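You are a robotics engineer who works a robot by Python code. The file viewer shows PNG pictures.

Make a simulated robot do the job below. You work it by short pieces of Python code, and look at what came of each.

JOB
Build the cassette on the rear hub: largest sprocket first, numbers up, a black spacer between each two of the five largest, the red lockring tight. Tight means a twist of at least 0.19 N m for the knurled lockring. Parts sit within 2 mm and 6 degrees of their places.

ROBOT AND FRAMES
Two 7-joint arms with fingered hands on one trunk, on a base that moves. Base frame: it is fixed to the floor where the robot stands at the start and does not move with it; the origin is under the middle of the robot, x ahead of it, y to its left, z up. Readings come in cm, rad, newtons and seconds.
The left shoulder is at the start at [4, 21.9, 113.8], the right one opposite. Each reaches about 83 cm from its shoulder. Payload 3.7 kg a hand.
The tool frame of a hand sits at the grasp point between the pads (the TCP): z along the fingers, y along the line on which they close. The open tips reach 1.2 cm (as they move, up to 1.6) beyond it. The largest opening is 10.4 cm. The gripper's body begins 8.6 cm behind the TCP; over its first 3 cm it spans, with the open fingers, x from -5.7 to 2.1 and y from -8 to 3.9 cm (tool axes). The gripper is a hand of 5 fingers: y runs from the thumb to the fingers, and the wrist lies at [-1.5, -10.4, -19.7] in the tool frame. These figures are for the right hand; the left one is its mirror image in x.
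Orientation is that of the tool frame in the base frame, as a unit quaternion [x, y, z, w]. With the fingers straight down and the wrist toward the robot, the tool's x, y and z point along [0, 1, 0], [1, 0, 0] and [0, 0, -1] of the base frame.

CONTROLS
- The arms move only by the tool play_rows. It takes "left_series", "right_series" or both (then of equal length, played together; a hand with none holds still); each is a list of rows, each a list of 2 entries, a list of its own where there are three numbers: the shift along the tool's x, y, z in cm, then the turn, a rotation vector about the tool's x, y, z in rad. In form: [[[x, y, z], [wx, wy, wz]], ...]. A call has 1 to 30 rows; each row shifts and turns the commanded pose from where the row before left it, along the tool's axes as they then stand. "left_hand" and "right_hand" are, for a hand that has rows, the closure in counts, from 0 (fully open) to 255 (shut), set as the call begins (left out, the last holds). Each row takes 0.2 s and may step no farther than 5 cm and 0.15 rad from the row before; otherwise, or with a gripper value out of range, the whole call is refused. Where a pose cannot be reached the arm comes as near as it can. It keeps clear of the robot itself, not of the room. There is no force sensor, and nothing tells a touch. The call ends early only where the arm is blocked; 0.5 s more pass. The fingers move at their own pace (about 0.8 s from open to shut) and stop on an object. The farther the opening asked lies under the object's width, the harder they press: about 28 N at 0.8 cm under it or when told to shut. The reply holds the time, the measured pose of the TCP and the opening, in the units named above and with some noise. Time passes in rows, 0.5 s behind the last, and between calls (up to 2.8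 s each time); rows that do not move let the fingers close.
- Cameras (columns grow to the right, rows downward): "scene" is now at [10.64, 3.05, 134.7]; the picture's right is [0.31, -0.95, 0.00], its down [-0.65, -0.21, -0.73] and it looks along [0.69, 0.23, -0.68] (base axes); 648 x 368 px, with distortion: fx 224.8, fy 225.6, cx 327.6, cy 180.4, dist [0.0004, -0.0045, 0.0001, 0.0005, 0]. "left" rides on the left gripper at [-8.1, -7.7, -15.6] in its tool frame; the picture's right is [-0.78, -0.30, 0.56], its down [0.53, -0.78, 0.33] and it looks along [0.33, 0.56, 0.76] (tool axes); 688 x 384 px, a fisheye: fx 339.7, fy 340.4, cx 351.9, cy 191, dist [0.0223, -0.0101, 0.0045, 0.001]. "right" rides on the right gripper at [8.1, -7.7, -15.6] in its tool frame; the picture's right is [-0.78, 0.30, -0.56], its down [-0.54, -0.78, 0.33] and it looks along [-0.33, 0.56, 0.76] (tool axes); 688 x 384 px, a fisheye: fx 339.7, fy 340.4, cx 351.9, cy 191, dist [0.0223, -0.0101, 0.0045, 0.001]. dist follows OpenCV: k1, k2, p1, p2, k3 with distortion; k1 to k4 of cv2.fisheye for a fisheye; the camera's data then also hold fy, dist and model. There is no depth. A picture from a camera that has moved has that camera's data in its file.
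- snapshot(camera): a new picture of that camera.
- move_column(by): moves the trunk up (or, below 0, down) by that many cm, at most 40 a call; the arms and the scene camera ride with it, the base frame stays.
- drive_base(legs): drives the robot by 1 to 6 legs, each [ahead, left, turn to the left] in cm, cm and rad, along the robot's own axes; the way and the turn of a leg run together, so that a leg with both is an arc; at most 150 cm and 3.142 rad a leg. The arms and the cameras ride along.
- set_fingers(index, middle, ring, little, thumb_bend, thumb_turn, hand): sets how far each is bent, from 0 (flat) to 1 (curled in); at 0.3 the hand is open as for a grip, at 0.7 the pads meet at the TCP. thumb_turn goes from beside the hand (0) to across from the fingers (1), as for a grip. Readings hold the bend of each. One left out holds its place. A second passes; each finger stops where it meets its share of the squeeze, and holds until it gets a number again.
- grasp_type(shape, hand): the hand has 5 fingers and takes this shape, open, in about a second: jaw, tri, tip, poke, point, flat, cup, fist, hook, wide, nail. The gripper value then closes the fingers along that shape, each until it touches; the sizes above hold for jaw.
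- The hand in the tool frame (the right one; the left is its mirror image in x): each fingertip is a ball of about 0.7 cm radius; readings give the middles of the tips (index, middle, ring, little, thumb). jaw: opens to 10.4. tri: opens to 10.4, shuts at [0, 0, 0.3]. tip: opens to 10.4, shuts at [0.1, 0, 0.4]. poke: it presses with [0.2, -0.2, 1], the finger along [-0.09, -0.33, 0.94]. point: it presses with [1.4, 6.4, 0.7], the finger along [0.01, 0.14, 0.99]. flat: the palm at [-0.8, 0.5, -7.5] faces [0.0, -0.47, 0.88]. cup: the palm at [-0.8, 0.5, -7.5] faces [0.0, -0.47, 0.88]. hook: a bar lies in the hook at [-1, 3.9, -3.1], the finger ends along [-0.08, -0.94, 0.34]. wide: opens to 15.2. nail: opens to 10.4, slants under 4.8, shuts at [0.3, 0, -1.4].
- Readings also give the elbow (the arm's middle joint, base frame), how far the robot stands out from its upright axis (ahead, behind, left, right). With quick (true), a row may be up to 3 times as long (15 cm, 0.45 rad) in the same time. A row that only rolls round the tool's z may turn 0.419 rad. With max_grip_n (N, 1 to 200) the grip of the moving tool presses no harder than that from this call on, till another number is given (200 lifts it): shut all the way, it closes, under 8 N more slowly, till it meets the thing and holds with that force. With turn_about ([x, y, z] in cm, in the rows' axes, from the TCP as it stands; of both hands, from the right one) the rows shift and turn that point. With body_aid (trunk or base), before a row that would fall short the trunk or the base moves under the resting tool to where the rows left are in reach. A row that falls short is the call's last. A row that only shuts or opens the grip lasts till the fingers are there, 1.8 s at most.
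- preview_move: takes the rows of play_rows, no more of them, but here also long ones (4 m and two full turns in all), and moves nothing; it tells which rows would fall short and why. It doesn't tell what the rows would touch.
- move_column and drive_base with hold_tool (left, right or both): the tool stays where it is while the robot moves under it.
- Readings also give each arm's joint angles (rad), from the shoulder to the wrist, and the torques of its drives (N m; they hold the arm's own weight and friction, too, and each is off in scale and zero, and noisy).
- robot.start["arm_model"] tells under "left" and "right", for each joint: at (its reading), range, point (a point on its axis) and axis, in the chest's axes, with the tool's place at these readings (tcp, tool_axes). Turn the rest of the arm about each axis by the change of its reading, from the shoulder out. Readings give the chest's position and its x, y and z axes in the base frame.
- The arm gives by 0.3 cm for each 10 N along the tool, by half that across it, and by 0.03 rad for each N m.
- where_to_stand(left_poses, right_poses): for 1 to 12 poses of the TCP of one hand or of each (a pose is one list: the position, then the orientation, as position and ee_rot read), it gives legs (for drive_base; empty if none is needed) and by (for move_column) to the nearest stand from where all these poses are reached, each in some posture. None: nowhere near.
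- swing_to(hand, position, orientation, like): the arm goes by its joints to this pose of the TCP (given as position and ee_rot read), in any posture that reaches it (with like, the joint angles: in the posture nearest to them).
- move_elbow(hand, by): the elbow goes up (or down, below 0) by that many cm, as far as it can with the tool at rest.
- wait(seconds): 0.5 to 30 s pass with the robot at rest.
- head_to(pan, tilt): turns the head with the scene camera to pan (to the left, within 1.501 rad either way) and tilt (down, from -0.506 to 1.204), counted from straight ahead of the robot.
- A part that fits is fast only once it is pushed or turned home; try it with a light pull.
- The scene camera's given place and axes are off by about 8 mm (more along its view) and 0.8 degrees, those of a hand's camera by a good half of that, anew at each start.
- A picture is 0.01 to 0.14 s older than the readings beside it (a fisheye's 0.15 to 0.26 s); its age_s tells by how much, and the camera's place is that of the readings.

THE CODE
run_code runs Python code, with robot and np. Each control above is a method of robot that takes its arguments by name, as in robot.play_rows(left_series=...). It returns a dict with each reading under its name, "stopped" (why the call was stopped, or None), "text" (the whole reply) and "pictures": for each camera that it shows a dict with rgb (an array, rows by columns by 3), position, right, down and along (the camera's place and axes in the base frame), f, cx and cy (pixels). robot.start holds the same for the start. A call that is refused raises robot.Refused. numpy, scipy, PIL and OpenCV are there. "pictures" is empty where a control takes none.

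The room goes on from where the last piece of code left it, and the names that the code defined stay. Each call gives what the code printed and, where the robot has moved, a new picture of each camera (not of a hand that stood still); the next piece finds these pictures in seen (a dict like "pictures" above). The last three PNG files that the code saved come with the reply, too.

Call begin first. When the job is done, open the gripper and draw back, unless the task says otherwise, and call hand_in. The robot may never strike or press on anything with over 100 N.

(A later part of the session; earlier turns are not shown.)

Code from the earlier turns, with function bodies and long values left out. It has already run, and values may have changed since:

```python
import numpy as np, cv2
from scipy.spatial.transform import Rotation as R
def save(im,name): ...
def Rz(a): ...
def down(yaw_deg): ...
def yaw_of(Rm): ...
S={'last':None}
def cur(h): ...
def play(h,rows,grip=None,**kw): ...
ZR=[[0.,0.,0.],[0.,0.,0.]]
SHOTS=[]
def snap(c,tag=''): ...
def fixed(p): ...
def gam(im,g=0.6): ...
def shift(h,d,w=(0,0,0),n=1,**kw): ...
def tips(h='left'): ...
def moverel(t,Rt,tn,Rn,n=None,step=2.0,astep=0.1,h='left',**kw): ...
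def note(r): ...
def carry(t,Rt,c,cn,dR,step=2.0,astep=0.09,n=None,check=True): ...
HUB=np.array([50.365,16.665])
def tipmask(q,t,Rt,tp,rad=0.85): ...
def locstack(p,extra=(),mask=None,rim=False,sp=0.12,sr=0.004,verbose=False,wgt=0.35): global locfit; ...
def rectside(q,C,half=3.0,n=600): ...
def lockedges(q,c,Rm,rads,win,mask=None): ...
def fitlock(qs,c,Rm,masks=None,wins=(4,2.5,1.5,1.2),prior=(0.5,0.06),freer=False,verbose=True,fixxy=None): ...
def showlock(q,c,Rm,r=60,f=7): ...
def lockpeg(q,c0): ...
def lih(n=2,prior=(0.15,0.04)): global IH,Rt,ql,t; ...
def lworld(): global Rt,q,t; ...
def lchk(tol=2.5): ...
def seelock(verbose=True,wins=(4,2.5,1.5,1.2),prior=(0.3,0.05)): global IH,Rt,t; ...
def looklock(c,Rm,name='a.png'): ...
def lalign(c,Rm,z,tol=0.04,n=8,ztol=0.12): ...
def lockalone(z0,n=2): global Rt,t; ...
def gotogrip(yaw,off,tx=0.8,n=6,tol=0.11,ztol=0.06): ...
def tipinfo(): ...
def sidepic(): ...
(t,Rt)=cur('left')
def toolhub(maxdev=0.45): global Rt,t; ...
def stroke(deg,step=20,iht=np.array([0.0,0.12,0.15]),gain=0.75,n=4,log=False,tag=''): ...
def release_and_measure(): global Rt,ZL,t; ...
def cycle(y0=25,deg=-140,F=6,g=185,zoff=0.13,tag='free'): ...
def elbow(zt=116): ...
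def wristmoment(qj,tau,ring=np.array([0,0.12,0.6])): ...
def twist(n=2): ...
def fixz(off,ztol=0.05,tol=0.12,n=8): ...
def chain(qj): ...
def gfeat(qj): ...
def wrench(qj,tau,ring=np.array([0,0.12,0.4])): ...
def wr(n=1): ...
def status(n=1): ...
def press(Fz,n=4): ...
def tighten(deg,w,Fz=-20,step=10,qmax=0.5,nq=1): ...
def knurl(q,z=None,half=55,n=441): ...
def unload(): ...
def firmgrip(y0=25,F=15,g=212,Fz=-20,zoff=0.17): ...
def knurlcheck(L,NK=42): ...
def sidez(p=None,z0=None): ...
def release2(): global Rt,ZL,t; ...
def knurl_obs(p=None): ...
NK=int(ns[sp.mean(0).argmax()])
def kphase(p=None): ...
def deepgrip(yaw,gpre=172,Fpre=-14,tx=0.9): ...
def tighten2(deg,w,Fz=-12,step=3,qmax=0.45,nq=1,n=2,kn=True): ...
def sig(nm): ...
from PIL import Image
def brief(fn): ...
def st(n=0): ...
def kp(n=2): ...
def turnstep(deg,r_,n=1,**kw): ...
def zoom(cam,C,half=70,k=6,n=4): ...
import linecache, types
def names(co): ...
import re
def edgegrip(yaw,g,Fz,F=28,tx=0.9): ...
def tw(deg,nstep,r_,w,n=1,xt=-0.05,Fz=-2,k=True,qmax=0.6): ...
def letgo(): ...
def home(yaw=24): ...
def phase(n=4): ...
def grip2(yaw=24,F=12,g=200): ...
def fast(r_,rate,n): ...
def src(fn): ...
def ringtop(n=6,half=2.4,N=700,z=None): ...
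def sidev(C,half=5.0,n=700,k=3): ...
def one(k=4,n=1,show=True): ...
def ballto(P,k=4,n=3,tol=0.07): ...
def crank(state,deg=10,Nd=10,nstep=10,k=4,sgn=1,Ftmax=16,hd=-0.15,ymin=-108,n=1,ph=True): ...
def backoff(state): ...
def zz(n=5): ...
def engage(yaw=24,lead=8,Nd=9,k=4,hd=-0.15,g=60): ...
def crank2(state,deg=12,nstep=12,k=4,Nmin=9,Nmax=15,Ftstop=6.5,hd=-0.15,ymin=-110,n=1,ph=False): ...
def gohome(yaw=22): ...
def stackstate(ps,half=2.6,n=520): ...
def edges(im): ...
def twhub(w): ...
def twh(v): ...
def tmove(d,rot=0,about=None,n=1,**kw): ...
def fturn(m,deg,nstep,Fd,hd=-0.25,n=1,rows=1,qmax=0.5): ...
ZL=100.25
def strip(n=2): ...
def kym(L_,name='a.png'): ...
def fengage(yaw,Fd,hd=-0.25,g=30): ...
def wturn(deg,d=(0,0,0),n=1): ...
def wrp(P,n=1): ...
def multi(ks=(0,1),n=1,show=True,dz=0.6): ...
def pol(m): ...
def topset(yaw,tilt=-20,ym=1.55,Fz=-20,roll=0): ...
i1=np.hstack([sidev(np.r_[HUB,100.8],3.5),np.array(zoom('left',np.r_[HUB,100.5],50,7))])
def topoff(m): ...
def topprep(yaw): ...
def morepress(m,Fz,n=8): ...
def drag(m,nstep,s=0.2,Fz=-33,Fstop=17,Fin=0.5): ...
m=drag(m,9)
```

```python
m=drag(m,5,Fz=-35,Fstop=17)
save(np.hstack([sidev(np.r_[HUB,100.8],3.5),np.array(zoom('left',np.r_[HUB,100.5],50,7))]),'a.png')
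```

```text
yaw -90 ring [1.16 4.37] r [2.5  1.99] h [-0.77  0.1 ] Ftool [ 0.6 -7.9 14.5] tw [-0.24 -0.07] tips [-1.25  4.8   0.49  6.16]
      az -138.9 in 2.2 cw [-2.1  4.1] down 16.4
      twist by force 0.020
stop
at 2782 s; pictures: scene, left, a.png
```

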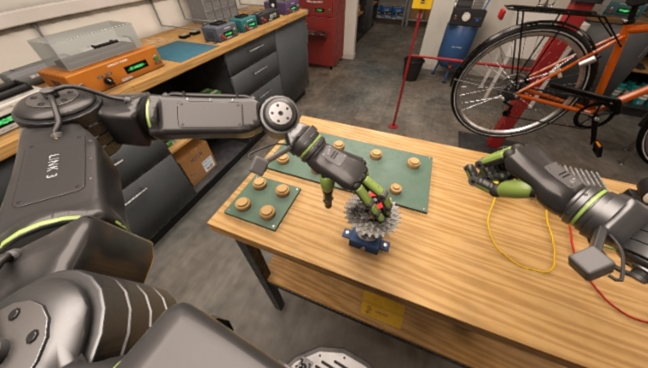

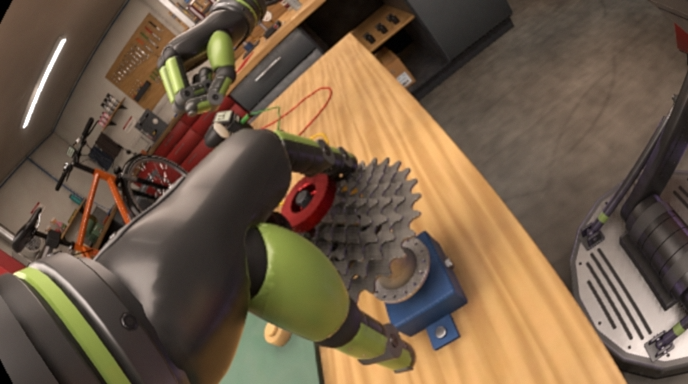

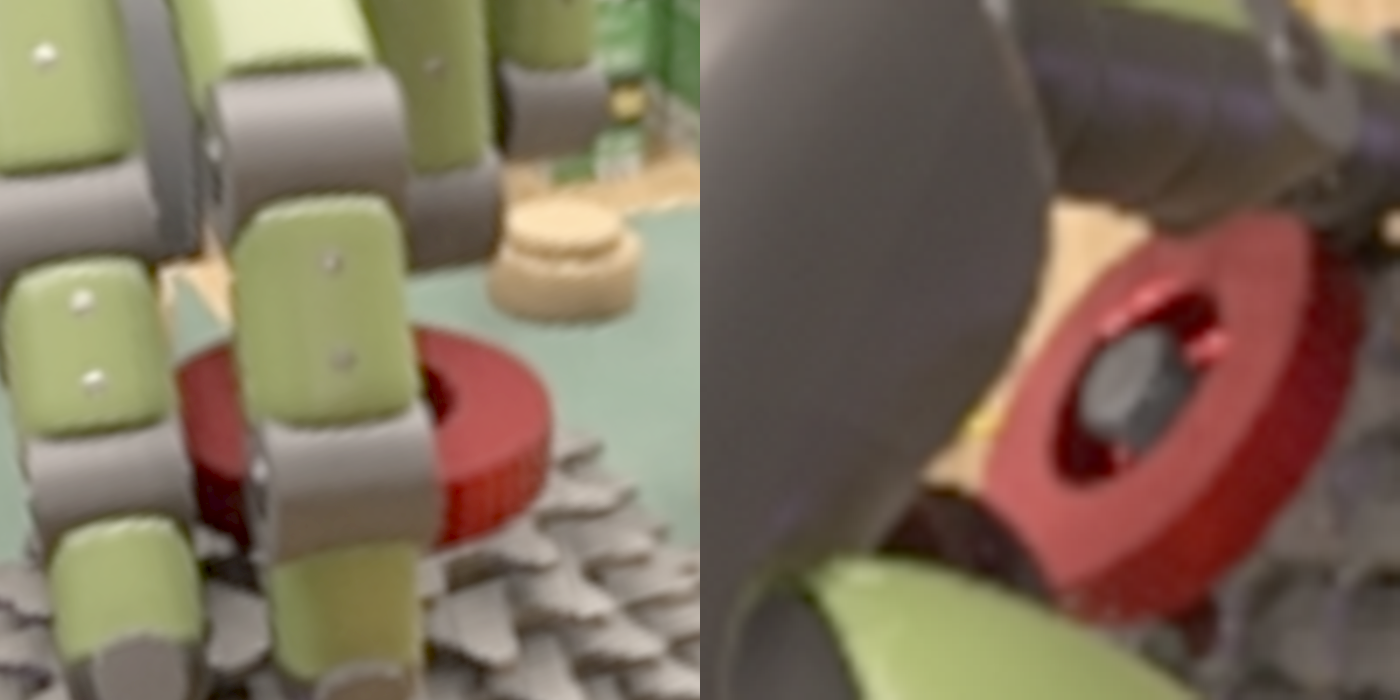

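```python
m=multi(n=0); pol(m)
for i in range(7):
    shift('left',[0,0,0.6],n=2); m=multi(n=0)
    if m['h'].min()>1.3: break
print(np.round(S['last']['left_bend'],2))
T=tips()[:2].mean(0); Bm=t+Rt@T; Rg=down(yaw_of(Rt)); moverel(t,Rt,Bm+[0,0,0.3]-Rg@T,Rg,step=0.6,astep=0.1)
play('left',[ZR]*2,60); gohome(); lockalone(100.25)
save(sidev(np.r_[HUB,98.5],6.5,k=4),'a.png')
```

```text
yaw -91 ring [1.58 4.39] r [3.59 2.96] h [-1.48 -1.26] Ftool [ 2.7 -8.8  1.5] tw [-0.02] tips [-1.1   6.24  0.79  6.73]
      az -123.6 in 8.1 cw [2.] down 4.1
yaw -91 ring [1.58 4.33] r [3.57 2.87] h [-1.23 -1.02] Ftool [ 3.9 -8.9 -2. ] tw [-0.04] tips [-1.1   6.24  0.83  6.68]
yaw -91 ring [1.48 4.26] r [3.15 2.35] h [-0.57 -0.63] Ftool [ 1.8 -4.9 -1.6] tw [0.06] tips [-0.99  5.98  0.76  6.22]
yaw -90 ring [1.43 4.18] r [2.94 2.3 ] h [-0.35 -0.21] Ftool [ 0.3 -3.8 -3.6] tw [-0.01] tips [-0.85  5.86  0.76  6.22]
yaw -90 ring [1.23 4.27] r [2.57 1.71] h [0.47 0.43] Ftool [ 0.6 -1.2 -0.2] tw [0.18] tips [-0.85  5.86  0.93  6.01]
yaw -90 ring [1.32 4.03] r [2.72 1.65] h [0.94 0.85] Ftool [-0.1 -0.9 -1.2] tw [0.04] tips [-0.85  5.86  0.9   5.8 ]
yaw -90 ring [1.25 3.83] r [2.67 1.79] h [1.56 1.48] Ftool [ 0.2 -0.2 -0.7] tw [0.1] tips [-0.85  5.86  0.9   5.95]
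[0.3  0.3  0.95 0.96 0.3  0.97]
z (100.2597, 0.0014) phase (0.24, 2.0)
ring off [-0.004 -0.019] z 100.259 tilt [0.3 0.8] [(100, 112), (88, 109)]
ring off [ 0.002 -0.014] z 100.254 tilt [0.4 0.8] [(95, 111), (82, 104)]
at 2799 s; pictures: scene, left, a.png
```

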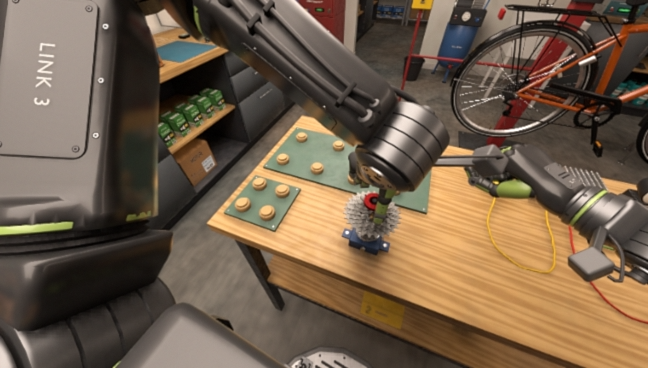

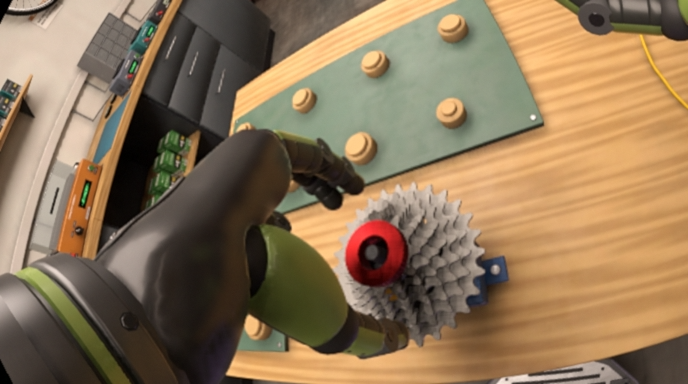

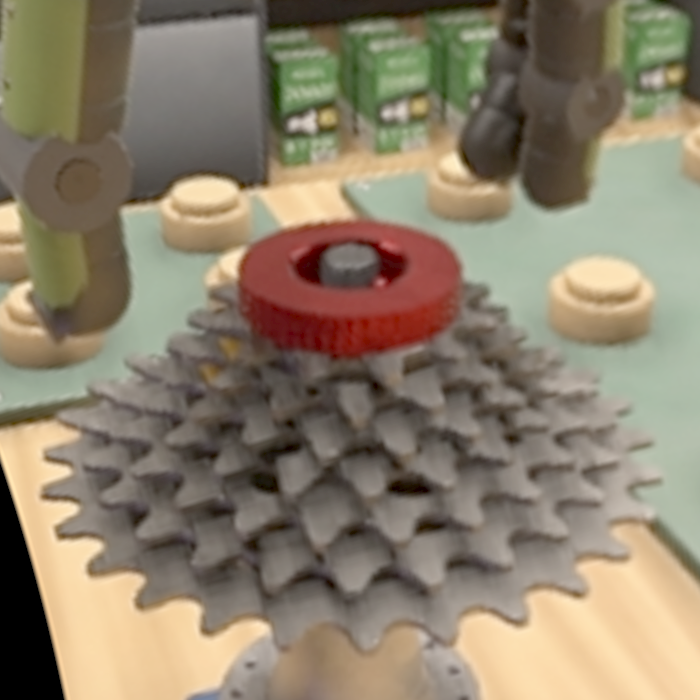

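```python
grp={}
for p in SHOTS:
    r=p.get('read')
    if p['cam']=='right' and r and r['clock']>1415 and r['left_width']>4.3: grp.setdefault(round(r['clock'],1),[]).append(p)
zprev=100.77; res=[]; KK=[]
for k in sorted(grp):
    ps=grp[k]; r=ps[0]['read']; yw=yaw_of(R.from_quat(r['left_ee_rot']).as_matrix())
    if k>2160 and r['left_position'][2]<101.2: continue
    if yw<-30: continue
    try:
        z=sidez(ps[0],zprev); zprev=z; c0=np.r_[HUB,z]; hp=0
        for p in ps[:3]:
            qo=locstack(p,[(c0,2.2),(c0-[0,0,0.8],2.2)]); az,h_,a0=knurl(qo,z=z); hp=hp+h_/len(ps[:3])
        s_=hp[4:21].mean(0)*np.hanning(len(az))**2; Fq=(s_*np.exp(-1j*np.radians(az)*NK)).sum()
        print(k,'yaw %.0f'%yw,'tcp z',r['left_position'][2],'z %.3f'%z,'phase %.2f amp %.1f'%((-np.degrees(np.angle(Fq))/NK)%(360/NK),abs(Fq))); KK.append(hp[3:22])
    except Exception as e: print(k,'err',e)
save(np.vstack([np.vstack([np.kron(np.clip(128+h_*900,0,255),np.ones((1,3))),np.zeros((1,1323))]) for h_ in KK]).astype(np.uint8),'a.png')
```

```text
1435.4 yaw -5 tcp z 104.66 z 100.757 phase 6.63 amp 1.6
1462.6 yaw -5 tcp z 104.21 z 100.718 phase 2.52 amp 2.2
1499.8 yaw -5 tcp z 103.53 z 100.696 phase 5.72 amp 2.1
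1518.7 yaw -5 tcp z 103.67 z 100.656 phase 3.63 amp 2.0
1541.8 yaw -5 tcp z 103.63 z 100.612 phase 3.55 amp 1.9
1567.7 yaw -5 tcp z 103.5 z 100.589 phase 6.93 amp 2.1
1587.9 yaw -5 tcp z 103.56 z 100.546 phase 6.42 amp 2.0
1608.8 yaw -5 tcp z 103.81 z 100.503 phase 4.99 amp 2.0
1627.9 yaw -5 tcp z 103.83 z 100.471 phase 0.47 amp 2.0
1651.2 yaw -5 tcp z 103.54 z 100.435 phase 3.30 amp 1.8
1674.4 yaw -5 tcp z 103.7 z 100.387 phase 3.33 amp 1.6
1699.7 yaw -5 tcp z 103.37 z 100.356 phase 2.22 amp 2.0
1816.4 yaw -5 tcp z 103.54 z 100.294 phase 3.10 amp 1.8
1853.5 yaw -5 tcp z 104.06 z 100.276 phase 6.24 amp 1.7
1939.5 yaw 2 tcp z 102.74 z 100.273 phase 6.64 amp 1.8
2036.8 yaw 25 tcp z 101.81 z 100.285 phase 6.17 amp 2.1
2100.6 yaw 24 tcp z 101.65 z 100.280 phase 5.66 amp 2.2
2158.7 yaw 24 tcp z 101.45 z 100.285 phase 1.08 amp 2.4
2162.1 yaw 20 tcp z 101.51 z 100.281 phase 1.23 amp 2.4
2295.2 yaw -20 tcp z 101.96 z 100.275 phase 0.99 amp 1.7
2296.8 yaw 20 tcp z 101.39 z 100.269 phase 0.81 amp 2.1
2359.2 yaw 22 tcp z 101.96 z 100.247 phase 0.58 amp 2.2
2386.2 yaw 22 tcp z 101.69 z 100.264 phase 0.69 amp 2.1
2540.7 yaw 22 tcp z 101.97 z 100.260 phase 0.64 amp 2.4
2575.5 yaw 22 tcp z 101.65 z 100.244 phase 0.17 amp 2.0
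2671.8 yaw 22 tcp z 101.61 z 100.252 phase 0.36 amp 2.1
2743.4 yaw 22 tcp z 101.74 z 100.255 phase 0.60 amp 2.1
2799.2 yaw 22 tcp z 101.51 z 100.257 phase 0.25 amp 1.9
at 2799 s; pictures: a.png
```

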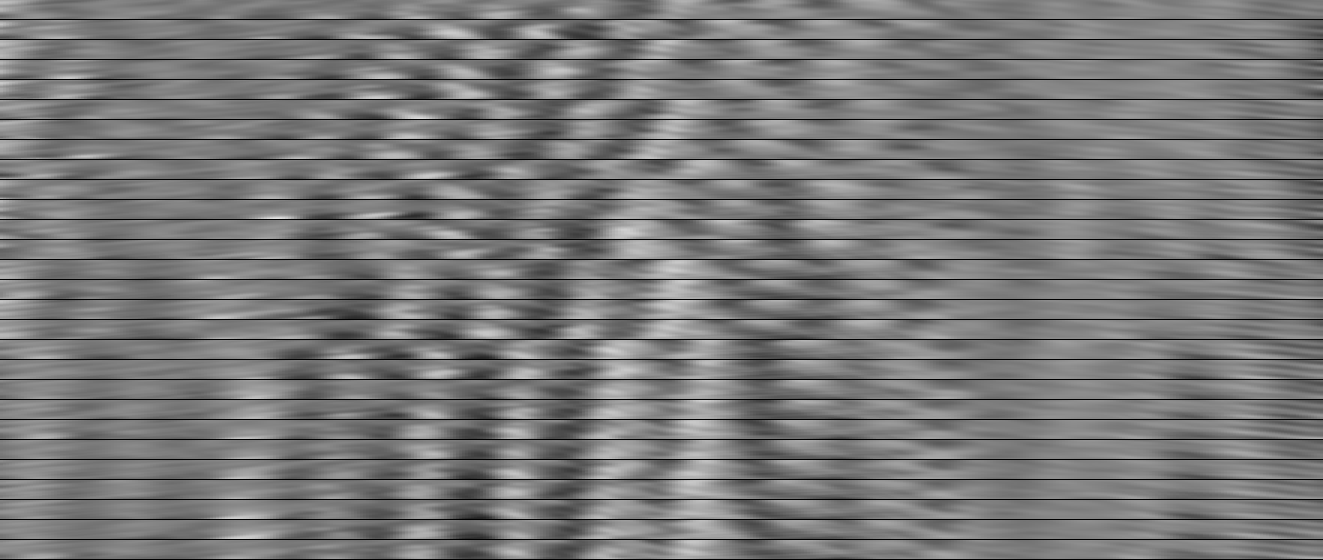

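```python
g2={}
for p in SHOTS:
    r=p.get('read')
    if p['cam']=='right' and r and r['clock']>2630: g2.setdefault(round(r['clock'],1),[]).append(p)
print({k:len(v) for k,v in g2.items()})
def stk(ps):
    c0=np.r_[HUB,100.25]; acc=[]
    for p in ps[:4]:
        r=p['read']; t0=np.array(r['left_position']); R0=R.from_quat(r['left_ee_rot']).as_matrix()
        qo=locstack(p,[(c0,2.2),(c0-[0,0,0.8],2.2)],mask=tipmask(fixed(p),t0,R0,np.array(r['left_fingertips'])))
        acc.append(rectside(qo,np.r_[HUB,99.9],2.6,520)[0])
    return np.mean(acc,axis=0)
ks=[k for k in sorted(g2) if len(g2[k])>=3]; ims=[]
for k in ks:
    im=stk(g2[k]); r=g2[k][0]['read']; w=wrench(r['left_joint angles'],r['left_joint torques'],ring=np.array(r['left_fingertips'][0]))
    red=(im[...,0]-0.5*(im[...,1]+im[...,2]))/(im.sum(2)+30)
    def edge(pr,a,b,s):
        g=np.clip(s*np.gradient(pr)[a:b],0,None)**2; return (g*np.arange(a,b)).sum()/g.sum()/100
    print(k,'F',w[:3].round(0),'bottom mid %.3f'%edge(red[:,230:330].mean(1),360,420,-1),'bottom right %.3f'%edge(red[:,370:400].mean(1),340,410,-1),'left %.3f right %.3f'%(edge(red[240:280].mean(0),35,90,1),edge(red[240:280].mean(0),430,490,-1)))
    ims.append(gam(im.clip(0,255).astype(np.uint8),0.55)[100:440])
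while len(ims)%3: ims.append(ims[0]*0)
save(np.vstack([np.hstack(ims[i:i+3]) for i in range(0,len(ims),3)]),'a.png')
```

```text
{2635.1: 3, 2646.9: 3, 2647.4: 2, 2649.0: 2, 2650.5: 2, 2652.2: 2, 2653.7: 2, 2655.4: 2, 2656.9: 2, 2658.6: 2, 2660.3: 2, 2661.9: 2, 2663.6: 2, 2671.8: 9, 2702.3: 3, 2720.0: 3, 2743.4: 9, 2773.1: 3, 2799.2: 15}
2635.1 F [-1.  1. -3.] bottom mid 3.966 bottom right 3.778 left 0.589 right 4.585
2646.9 F [  1.  -4. -16.] bottom mid 3.894 bottom right 3.719 left 0.575 right 4.567
2671.8 F [ 1.  0. -0.] bottom mid 3.907 bottom right 3.683 left 0.590 right 4.584
2702.3 F [ -1.   0. -21.] bottom mid 3.935 bottom right 3.761 left 0.595 right 4.876
2720.0 F [ -9.   1. -22.] bottom mid 3.898 bottom right 3.702 left 0.623 right 4.614
2743.4 F [ 1.  0. -1.] bottom mid 3.911 bottom right 3.691 left 0.594 right 4.606
2773.1 F [ 3.  8. -4.] bottom mid 3.763 bottom right 3.683 left 0.871 right 4.620
2799.2 F [-1.  1.  0.] bottom mid 3.911 bottom right 3.681 left 0.590 right 4.585
at 2799 s; pictures: a.png
```

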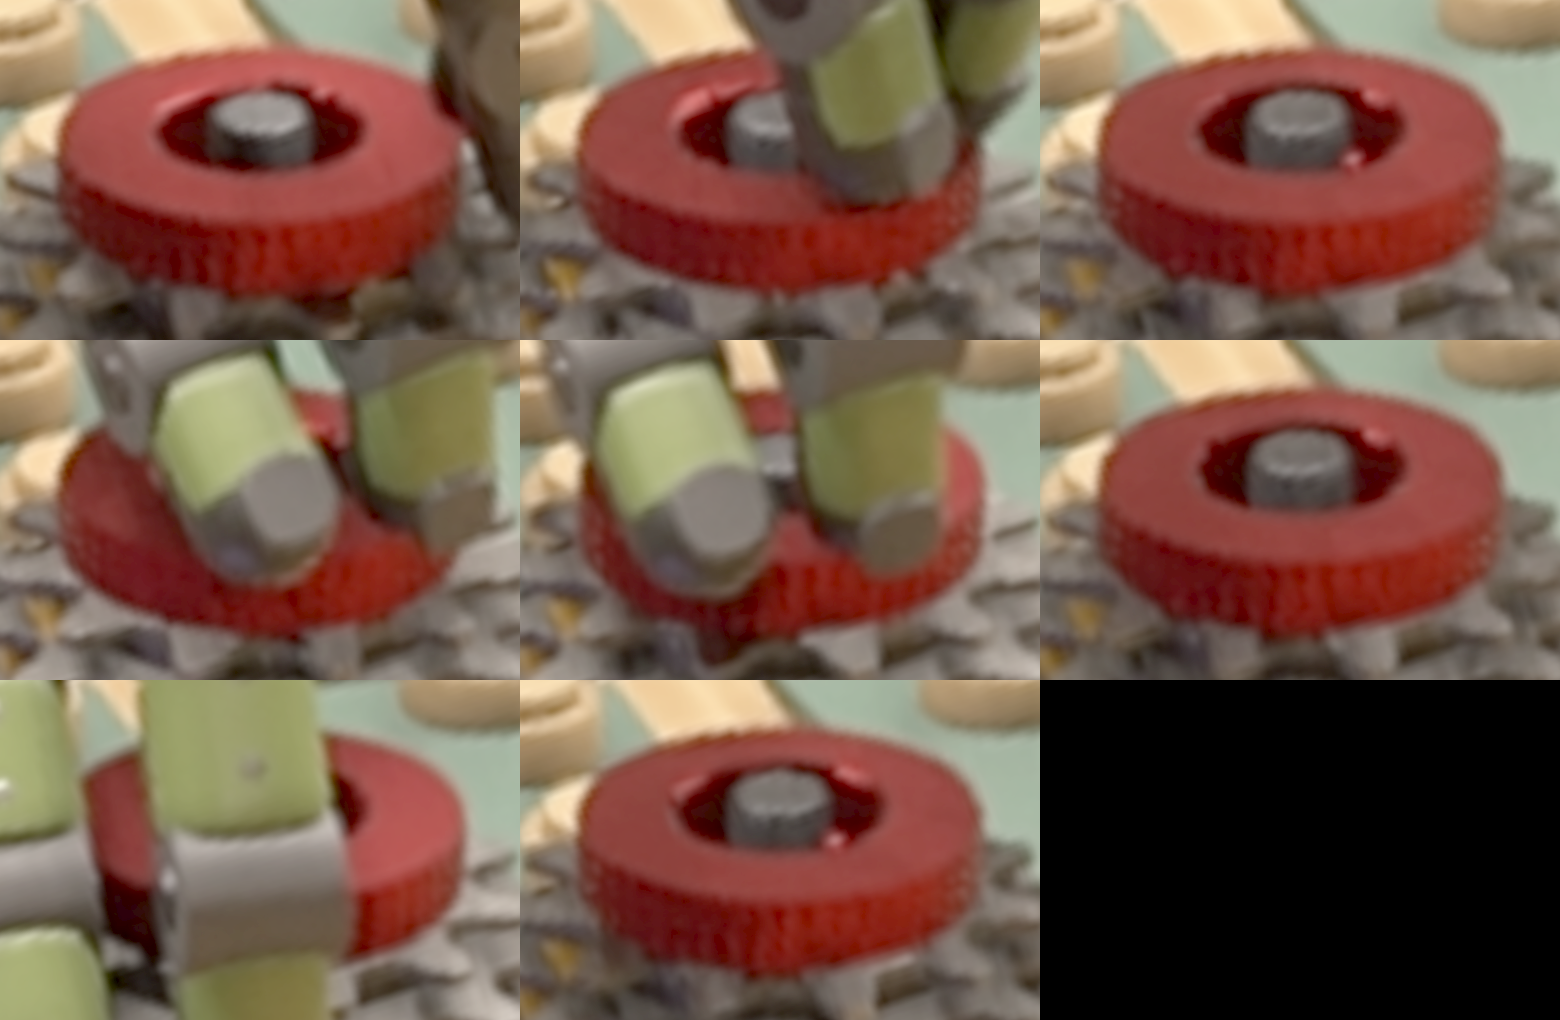

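```python
ZL=100.255; S['bias']=np.zeros(3)
def brisk(rate=0.26,n=3,F=14,y0=0.5):
    r_,w=grip2(24,F,200)
    ax=Rt.T@np.array([0,0,-1.0])
    r=play('left',[[[0,0,0],list(map(float,ax*rate))]]*n,turn_about=[0.,y0,0.],quick=True)
    v=wr(0); print('stopped',r['stopped'],'twist',(-v[:,5]).round(2),'F',v[0,:3].round(0),'tips',np.array(r['left_fingertips'])[[0,1,4],:2].ravel(),'w',r['left_width'])
    play('left',[ZR]*3,150,max_grip_n=10); play('left',[ZR]*3,125); st(0)
    shift('left',[0,0,0.6],n=2); shift('left',[0,0,1.0],n=2); play('left',[ZR]*2,60); gohome()
brisk()
```

```text
ring in hand [-0.01  0.01  1.15] it 2
yaw 24 ring [0.02 0.03 0.16] w 3.55 r [2.57 2.57 2.61] h [-0.16 -0.07 -0.19] F [-2. -2. -9.] twist [-0.02]
yaw 24 ring [0.04 0.23 0.53] w 2.97 r [2.09 2.11 1.93] h [0.21 0.06 0.37] F [  2.  -1. -16.] twist [0.08]
    tips [[-0.91, 2.1, 0.33], [0.92, 2.15, 0.48], [-0.06, -1.69, 0.15]] bend [0.59, 0.58, 0.99, 0.99, 0.59, 1.0]
yaw 24 ring [0.03 0.21 0.52] w 2.97 r [2.11 2.14 1.9 ] h [0.19 0.05 0.36] F [  3.   1. -14.] twist [0.12]
    tips [[-0.91, 2.1, 0.33], [0.92, 2.15, 0.48], [-0.06, -1.69, 0.15]] bend [0.6, 0.59, 0.99, 0.99, 0.59, 1.0]
yaw 24 ring [0.02 0.2  0.52] w 2.94 r [2.13 2.15 1.89] h [0.22 0.07 0.36] F [ 1.  1. -8.] twist [0.09]
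    tips [[-0.95, 2.09, 0.3], [0.93, 2.15, 0.46], [-0.06, -1.69, 0.15]] bend [0.6, 0.59, 0.99, 0.99, 0.59, 1.0]
yaw 24 ring [-0.    0.18  0.52] w 2.93 r [2.06 2.18 1.87] h [0.24 0.06 0.36] F [ 2.  2. -6.] twist [0.08]
    tips [[-0.85, 2.05, 0.28], [0.93, 2.15, 0.46], [-0.06, -1.69, 0.15]] bend [0.6, 0.59, 0.99, 0.99, 0.59, 1.0]
stopped None twist [0.66] F [  2. -10. -13.] tips [-0.83  2.18  1.    1.7  -1.09 -1.59] w 2.73
yaw -20 ring [-0.42  0.1   0.26] w 5.22 r [3.22 3.48 3.55] h [-0.17 -0.14 -0.08] F [ 0. -0. -0.] twist [-0.02]
    tips [[-0.91, 3.28, 0.45], [0.9, 3.31, 0.45], [0.05, -3.42, 0.31]] bend [0.5, 0.5, 0.95, 0.96, 0.5, 1.0]
Traceback (most recent call last):
  File "code319", line 7, in zz
    v=[sidez() for i in range(n)]; return round(float(np.mean(v)),4),round(float(np.std(v)),4)
       ~~~~~^^
  File "code291", line 11, in sidez
    qo=locstack(p,[(c0,2.2),(c0-[0,0,0.8],2.2)]); c,Rm=fitlock([qo],c0,np.eye(3),prior=(0.4,0.002),fixxy=0.004,verbose=False); S['qo']=qo
                                                       ~~~~~~~^^^^^^^^^^^^^^^^^^^^^^^^^^^^^^^^^^^^^^^^^^^^^^^^^^^^^^^^^^^^^^^
  File "code263", line 26, in fitlock
    c,Rm,rr=un(x); E=[lockedges(q_,c,Rm,rr,win,m) for q_,m in zip(qs,masks)]
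                      ~~~~~~~~~^^^^^^^^^^^^^^^^^^
  File "code263", line 4, in lockedges
    img=cv2.GaussianBlur(q['rgb'].astype(np.float32),(0,0),0.5); rd=red(q); out=[]
                                                                    ~~~^^^
TypeError: 'numpy.ndarray' object is not callable
at 2825 s; pictures: scene
```

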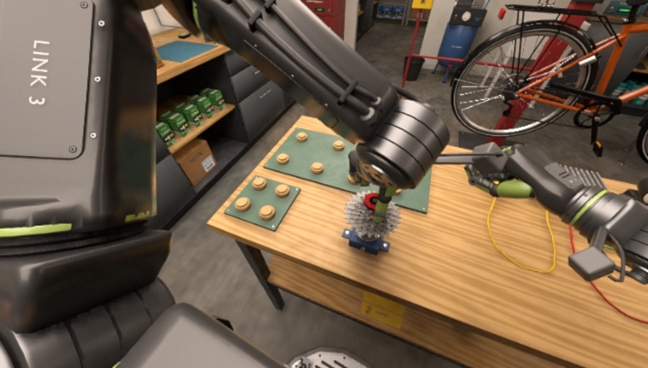

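```python
def restore(name):
    for i in range(400,-1,-1):
        LL=linecache.getlines('code%d'%i)
        for j,l in enumerate(LL):
            if l.startswith('def %s('%name) or l.startswith('%s=lambda'%name):
                k=j+1
                while k<len(LL) and LL[k][:1] in ' \t': k+=1
                s=''.join(LL[j:k]); print(i,s); exec(s,globals()); return
restore('red')
print('z',zz(),'phase',phase()); lockalone(100.25)
```

```text
23 red=lambda q:(q['rgb'][...,0].astype(np.float32)-q['rgb'][...,1])/(q['rgb'][...,0].astype(np.float32)+q['rgb'][...,1]+10)*200

z (100.263, 0.0014) phase (0.97, 2.2)
ring off [-0.006 -0.051] z 100.282 tilt [0.4 0.8] [(92, 104), (91, 109)]
ring off [-0.003 -0.048] z 100.277 tilt [0.5 0.7] [(91, 100), (83, 99)]
at 2825 s; pictures: none, as the robot has not moved
```

```python
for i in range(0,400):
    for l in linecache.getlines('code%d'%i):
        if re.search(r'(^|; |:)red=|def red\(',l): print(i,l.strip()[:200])
shift('left',[0,0,1.0],n=2)
for k in range(2):
    home(24); note(robot.wait(seconds=0.5)); toolhub(); ax=Rt.T@np.array([0,0,-1.0])
    r=play('left',[[[0,0,0],list(map(float,ax*0.26))]]*3,turn_about=[0.,0.5,0.],quick=True)
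    v=wr(1); print('free air: twist',(-v[:,5]).round(2),'F',v[:,:3].round(0).tolist())
home(22); gohome()
```

```text
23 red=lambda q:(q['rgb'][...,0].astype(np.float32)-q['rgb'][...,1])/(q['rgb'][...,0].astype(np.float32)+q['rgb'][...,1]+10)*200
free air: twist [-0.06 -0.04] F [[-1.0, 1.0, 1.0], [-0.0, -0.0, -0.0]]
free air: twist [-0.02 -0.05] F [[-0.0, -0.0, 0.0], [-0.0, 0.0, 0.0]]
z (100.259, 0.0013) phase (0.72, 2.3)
at 2834 s; pictures: scene
```

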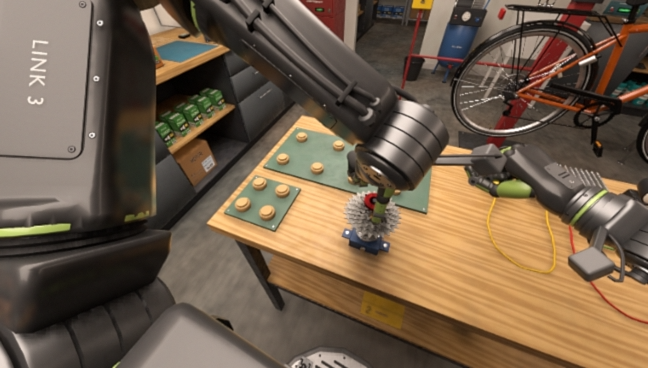

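```python
def full(ps,z):
    c0=np.r_[HUB,z]; acc=[]
    for p in ps[:4]:
        qo=locstack(p,[(c0,2.2),(c0-[0,0,0.8],2.2)]); acc.append(rectside(qo,np.r_[HUB,97.5],6.5,700)[0])
    return gam(np.mean(acc,axis=0).clip(0,255).astype(np.uint8),0.6)
save(np.hstack([full(grp[1435.4],100.76),full([snap('right') for i in range(4)],100.26)]),'a.png')
r=S['last']; print({k:r[k] for k in ('left_position','left_ee_rot','right_position','right_ee_rot','left_elbow','right_elbow','left_joint angles','right_joint angles')})
print({k:robot.start[k] for k in ('left_position','right_position')})
```

```text
{'left_position': [49.99, 16.84, 101.47], 'left_ee_rot': [0.557, 0.831, 0.002, 0.0], 'right_position': [59.71, 2.22, 104.86], 'right_ee_rot': [0.315, 0.872, 0.363, 0.089], 'left_elbow': [36.55, 39.88, 135.94], 'right_elbow': [33.03, -40.7, 111.34], 'left_joint angles': [2.416, 0.358, -2.093, 2.272, 1.529, -1.318, 2.169], 'right_joint angles': [1.408, 1.072, -1.457, 2.168, -2.424, 0.255, -2.285]}
{'left_position': [31.92, 33.35, 123.56], 'right_position': [35.58, 5.46, 124.23]}
at 2834 s; pictures: a.png
```

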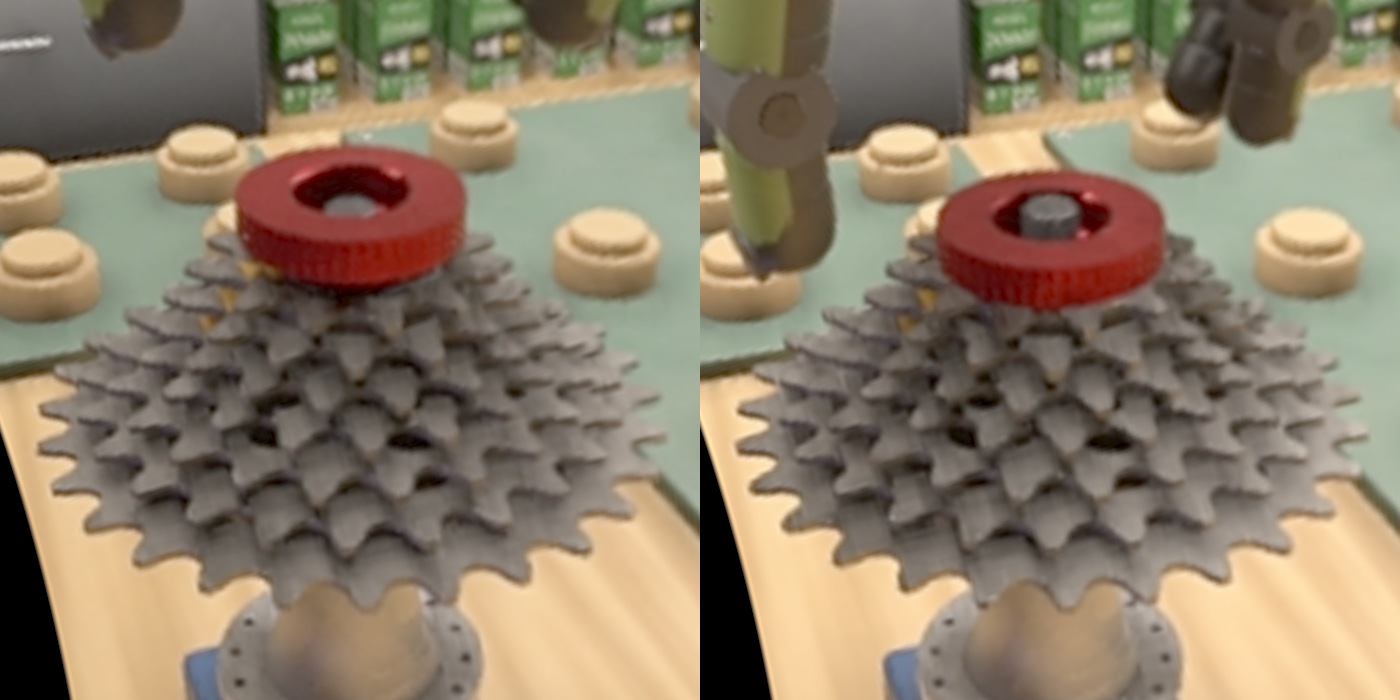

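```python
shift('left',[0,0,5],n=4); play('left',[ZR]*3,0)
def tryshift(h,d,n):
    Rm=cur(h)[1]; rows=[[list(map(float,Rm.T@np.array(d)/n)),[0,0,0]]]*n
    tx=robot.preview_move(**{h+'_series':rows})['text']; print(h,d,tx[:200])
    if tx.startswith('every row'): r=play(h,rows); print('  ',r['stopped'],r[h+'_position']); return True
    return False
tryshift('left',[2,8,12],8) or tryshift('left',[4,4,8],6)
tryshift('right',[-3,-14,12],10) or tryshift('right',[0,-8,8],6)
r=robot.grasp_type(shape='jaw',hand='right'); print(r['stopped'],r['right_width'])
r=robot.grasp_type(shape='jaw',hand='left'); print(r['stopped'],r['left_width'])
r=robot.wait(seconds=2); print(r['left_position'],r['right_position'],r['left_width'],r['right_width'])
p=snap('scene'); save(np.array(Image.fromarray(p['rgb']).crop((200,100,560,310)).resize((1440,840),Image.LANCZOS)),'a.png')
```

```text
left [2, 8, 12] every row is in reach
left fingertips at the last pose, as now bent (base frame): [[57.8, 26.3, 118.3], [57.2, 28.0, 118.2], [50.5, 27.0, 124.1], [49.9, 28.1, 124.8], [46.6, 22.7, 118.4]]
   None [51.9, 25.01, 118.54]
right [-3, -14, 12] right hand would fall short: row 7, 8, 9, 10 (row 7: joint 3, 5 at its end (1 is at the shoulder); short by 1.3 cm and 0.0 rad; another posture of the arm reaches the last pose; with body_aid the robo
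right [0, -8, 8] every row is in reach
right fingertips at the last pose, as now bent (base frame): [[56.6, -9.1, 116.5], [57.9, -10.1, 116.4], [58.7, -11.5, 116.4], [59.5, -12.4, 116.7], [58.2, -4.7, 115.6]]
   None [59.67, -5.78, 112.71]
None 9.7
None 9.61
[51.9, 24.98, 118.53] [59.7, -5.79, 112.67] 9.61 10.38
at 2850 s; pictures: scene, right, left, a.png
```

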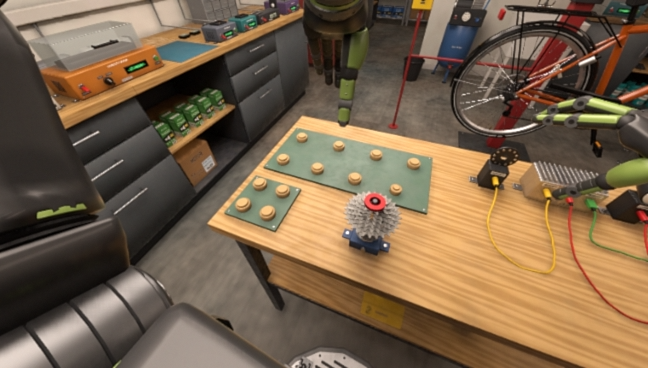

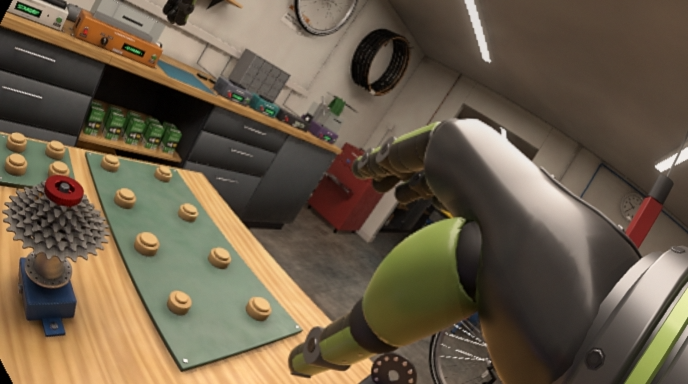

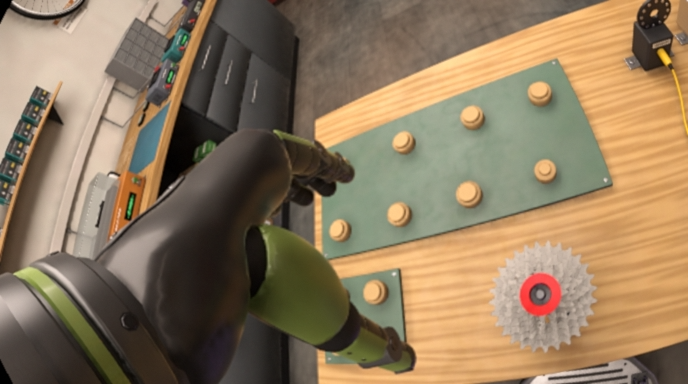

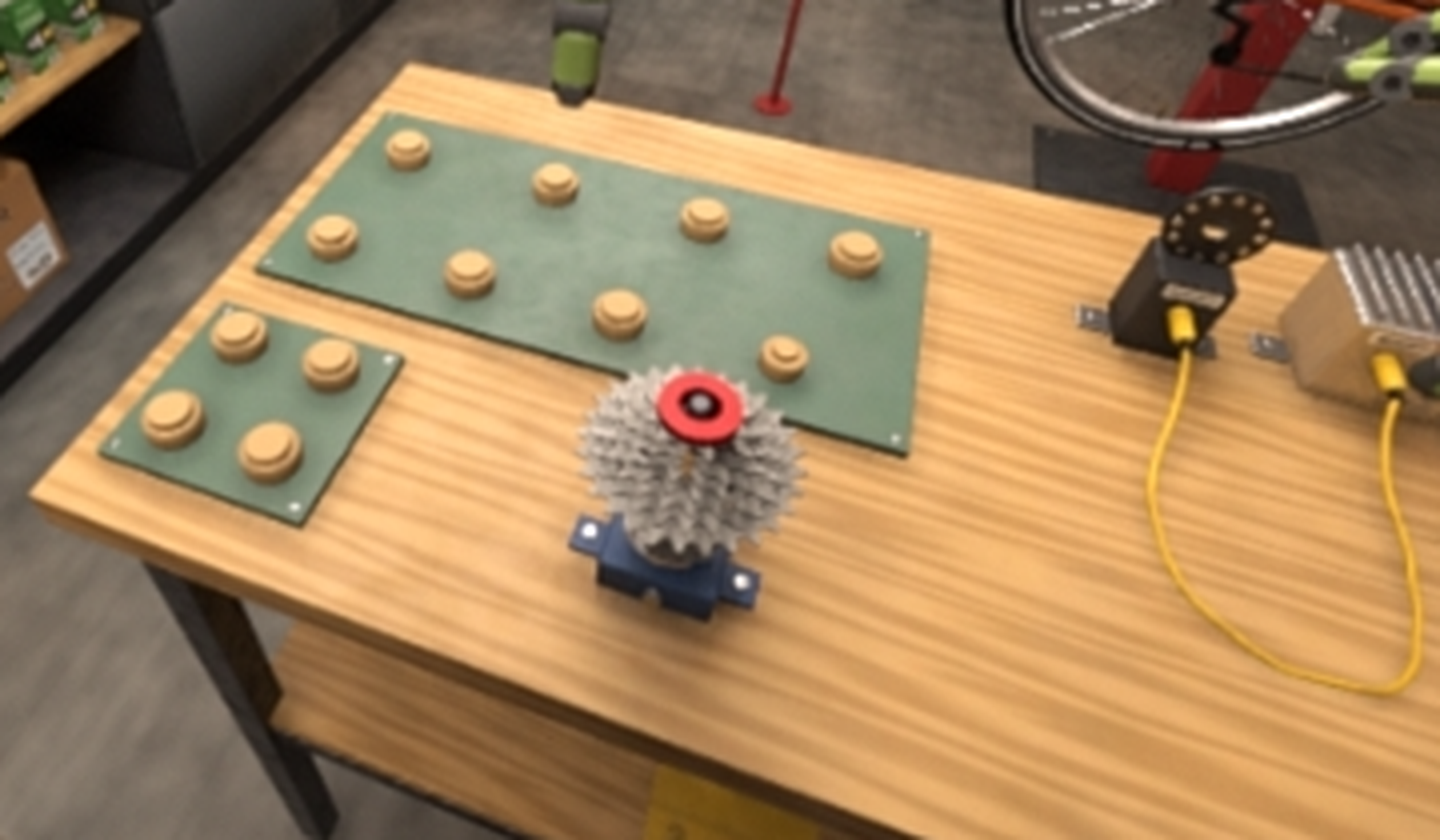

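Request:
hand_in()

```text
Handed in.
```

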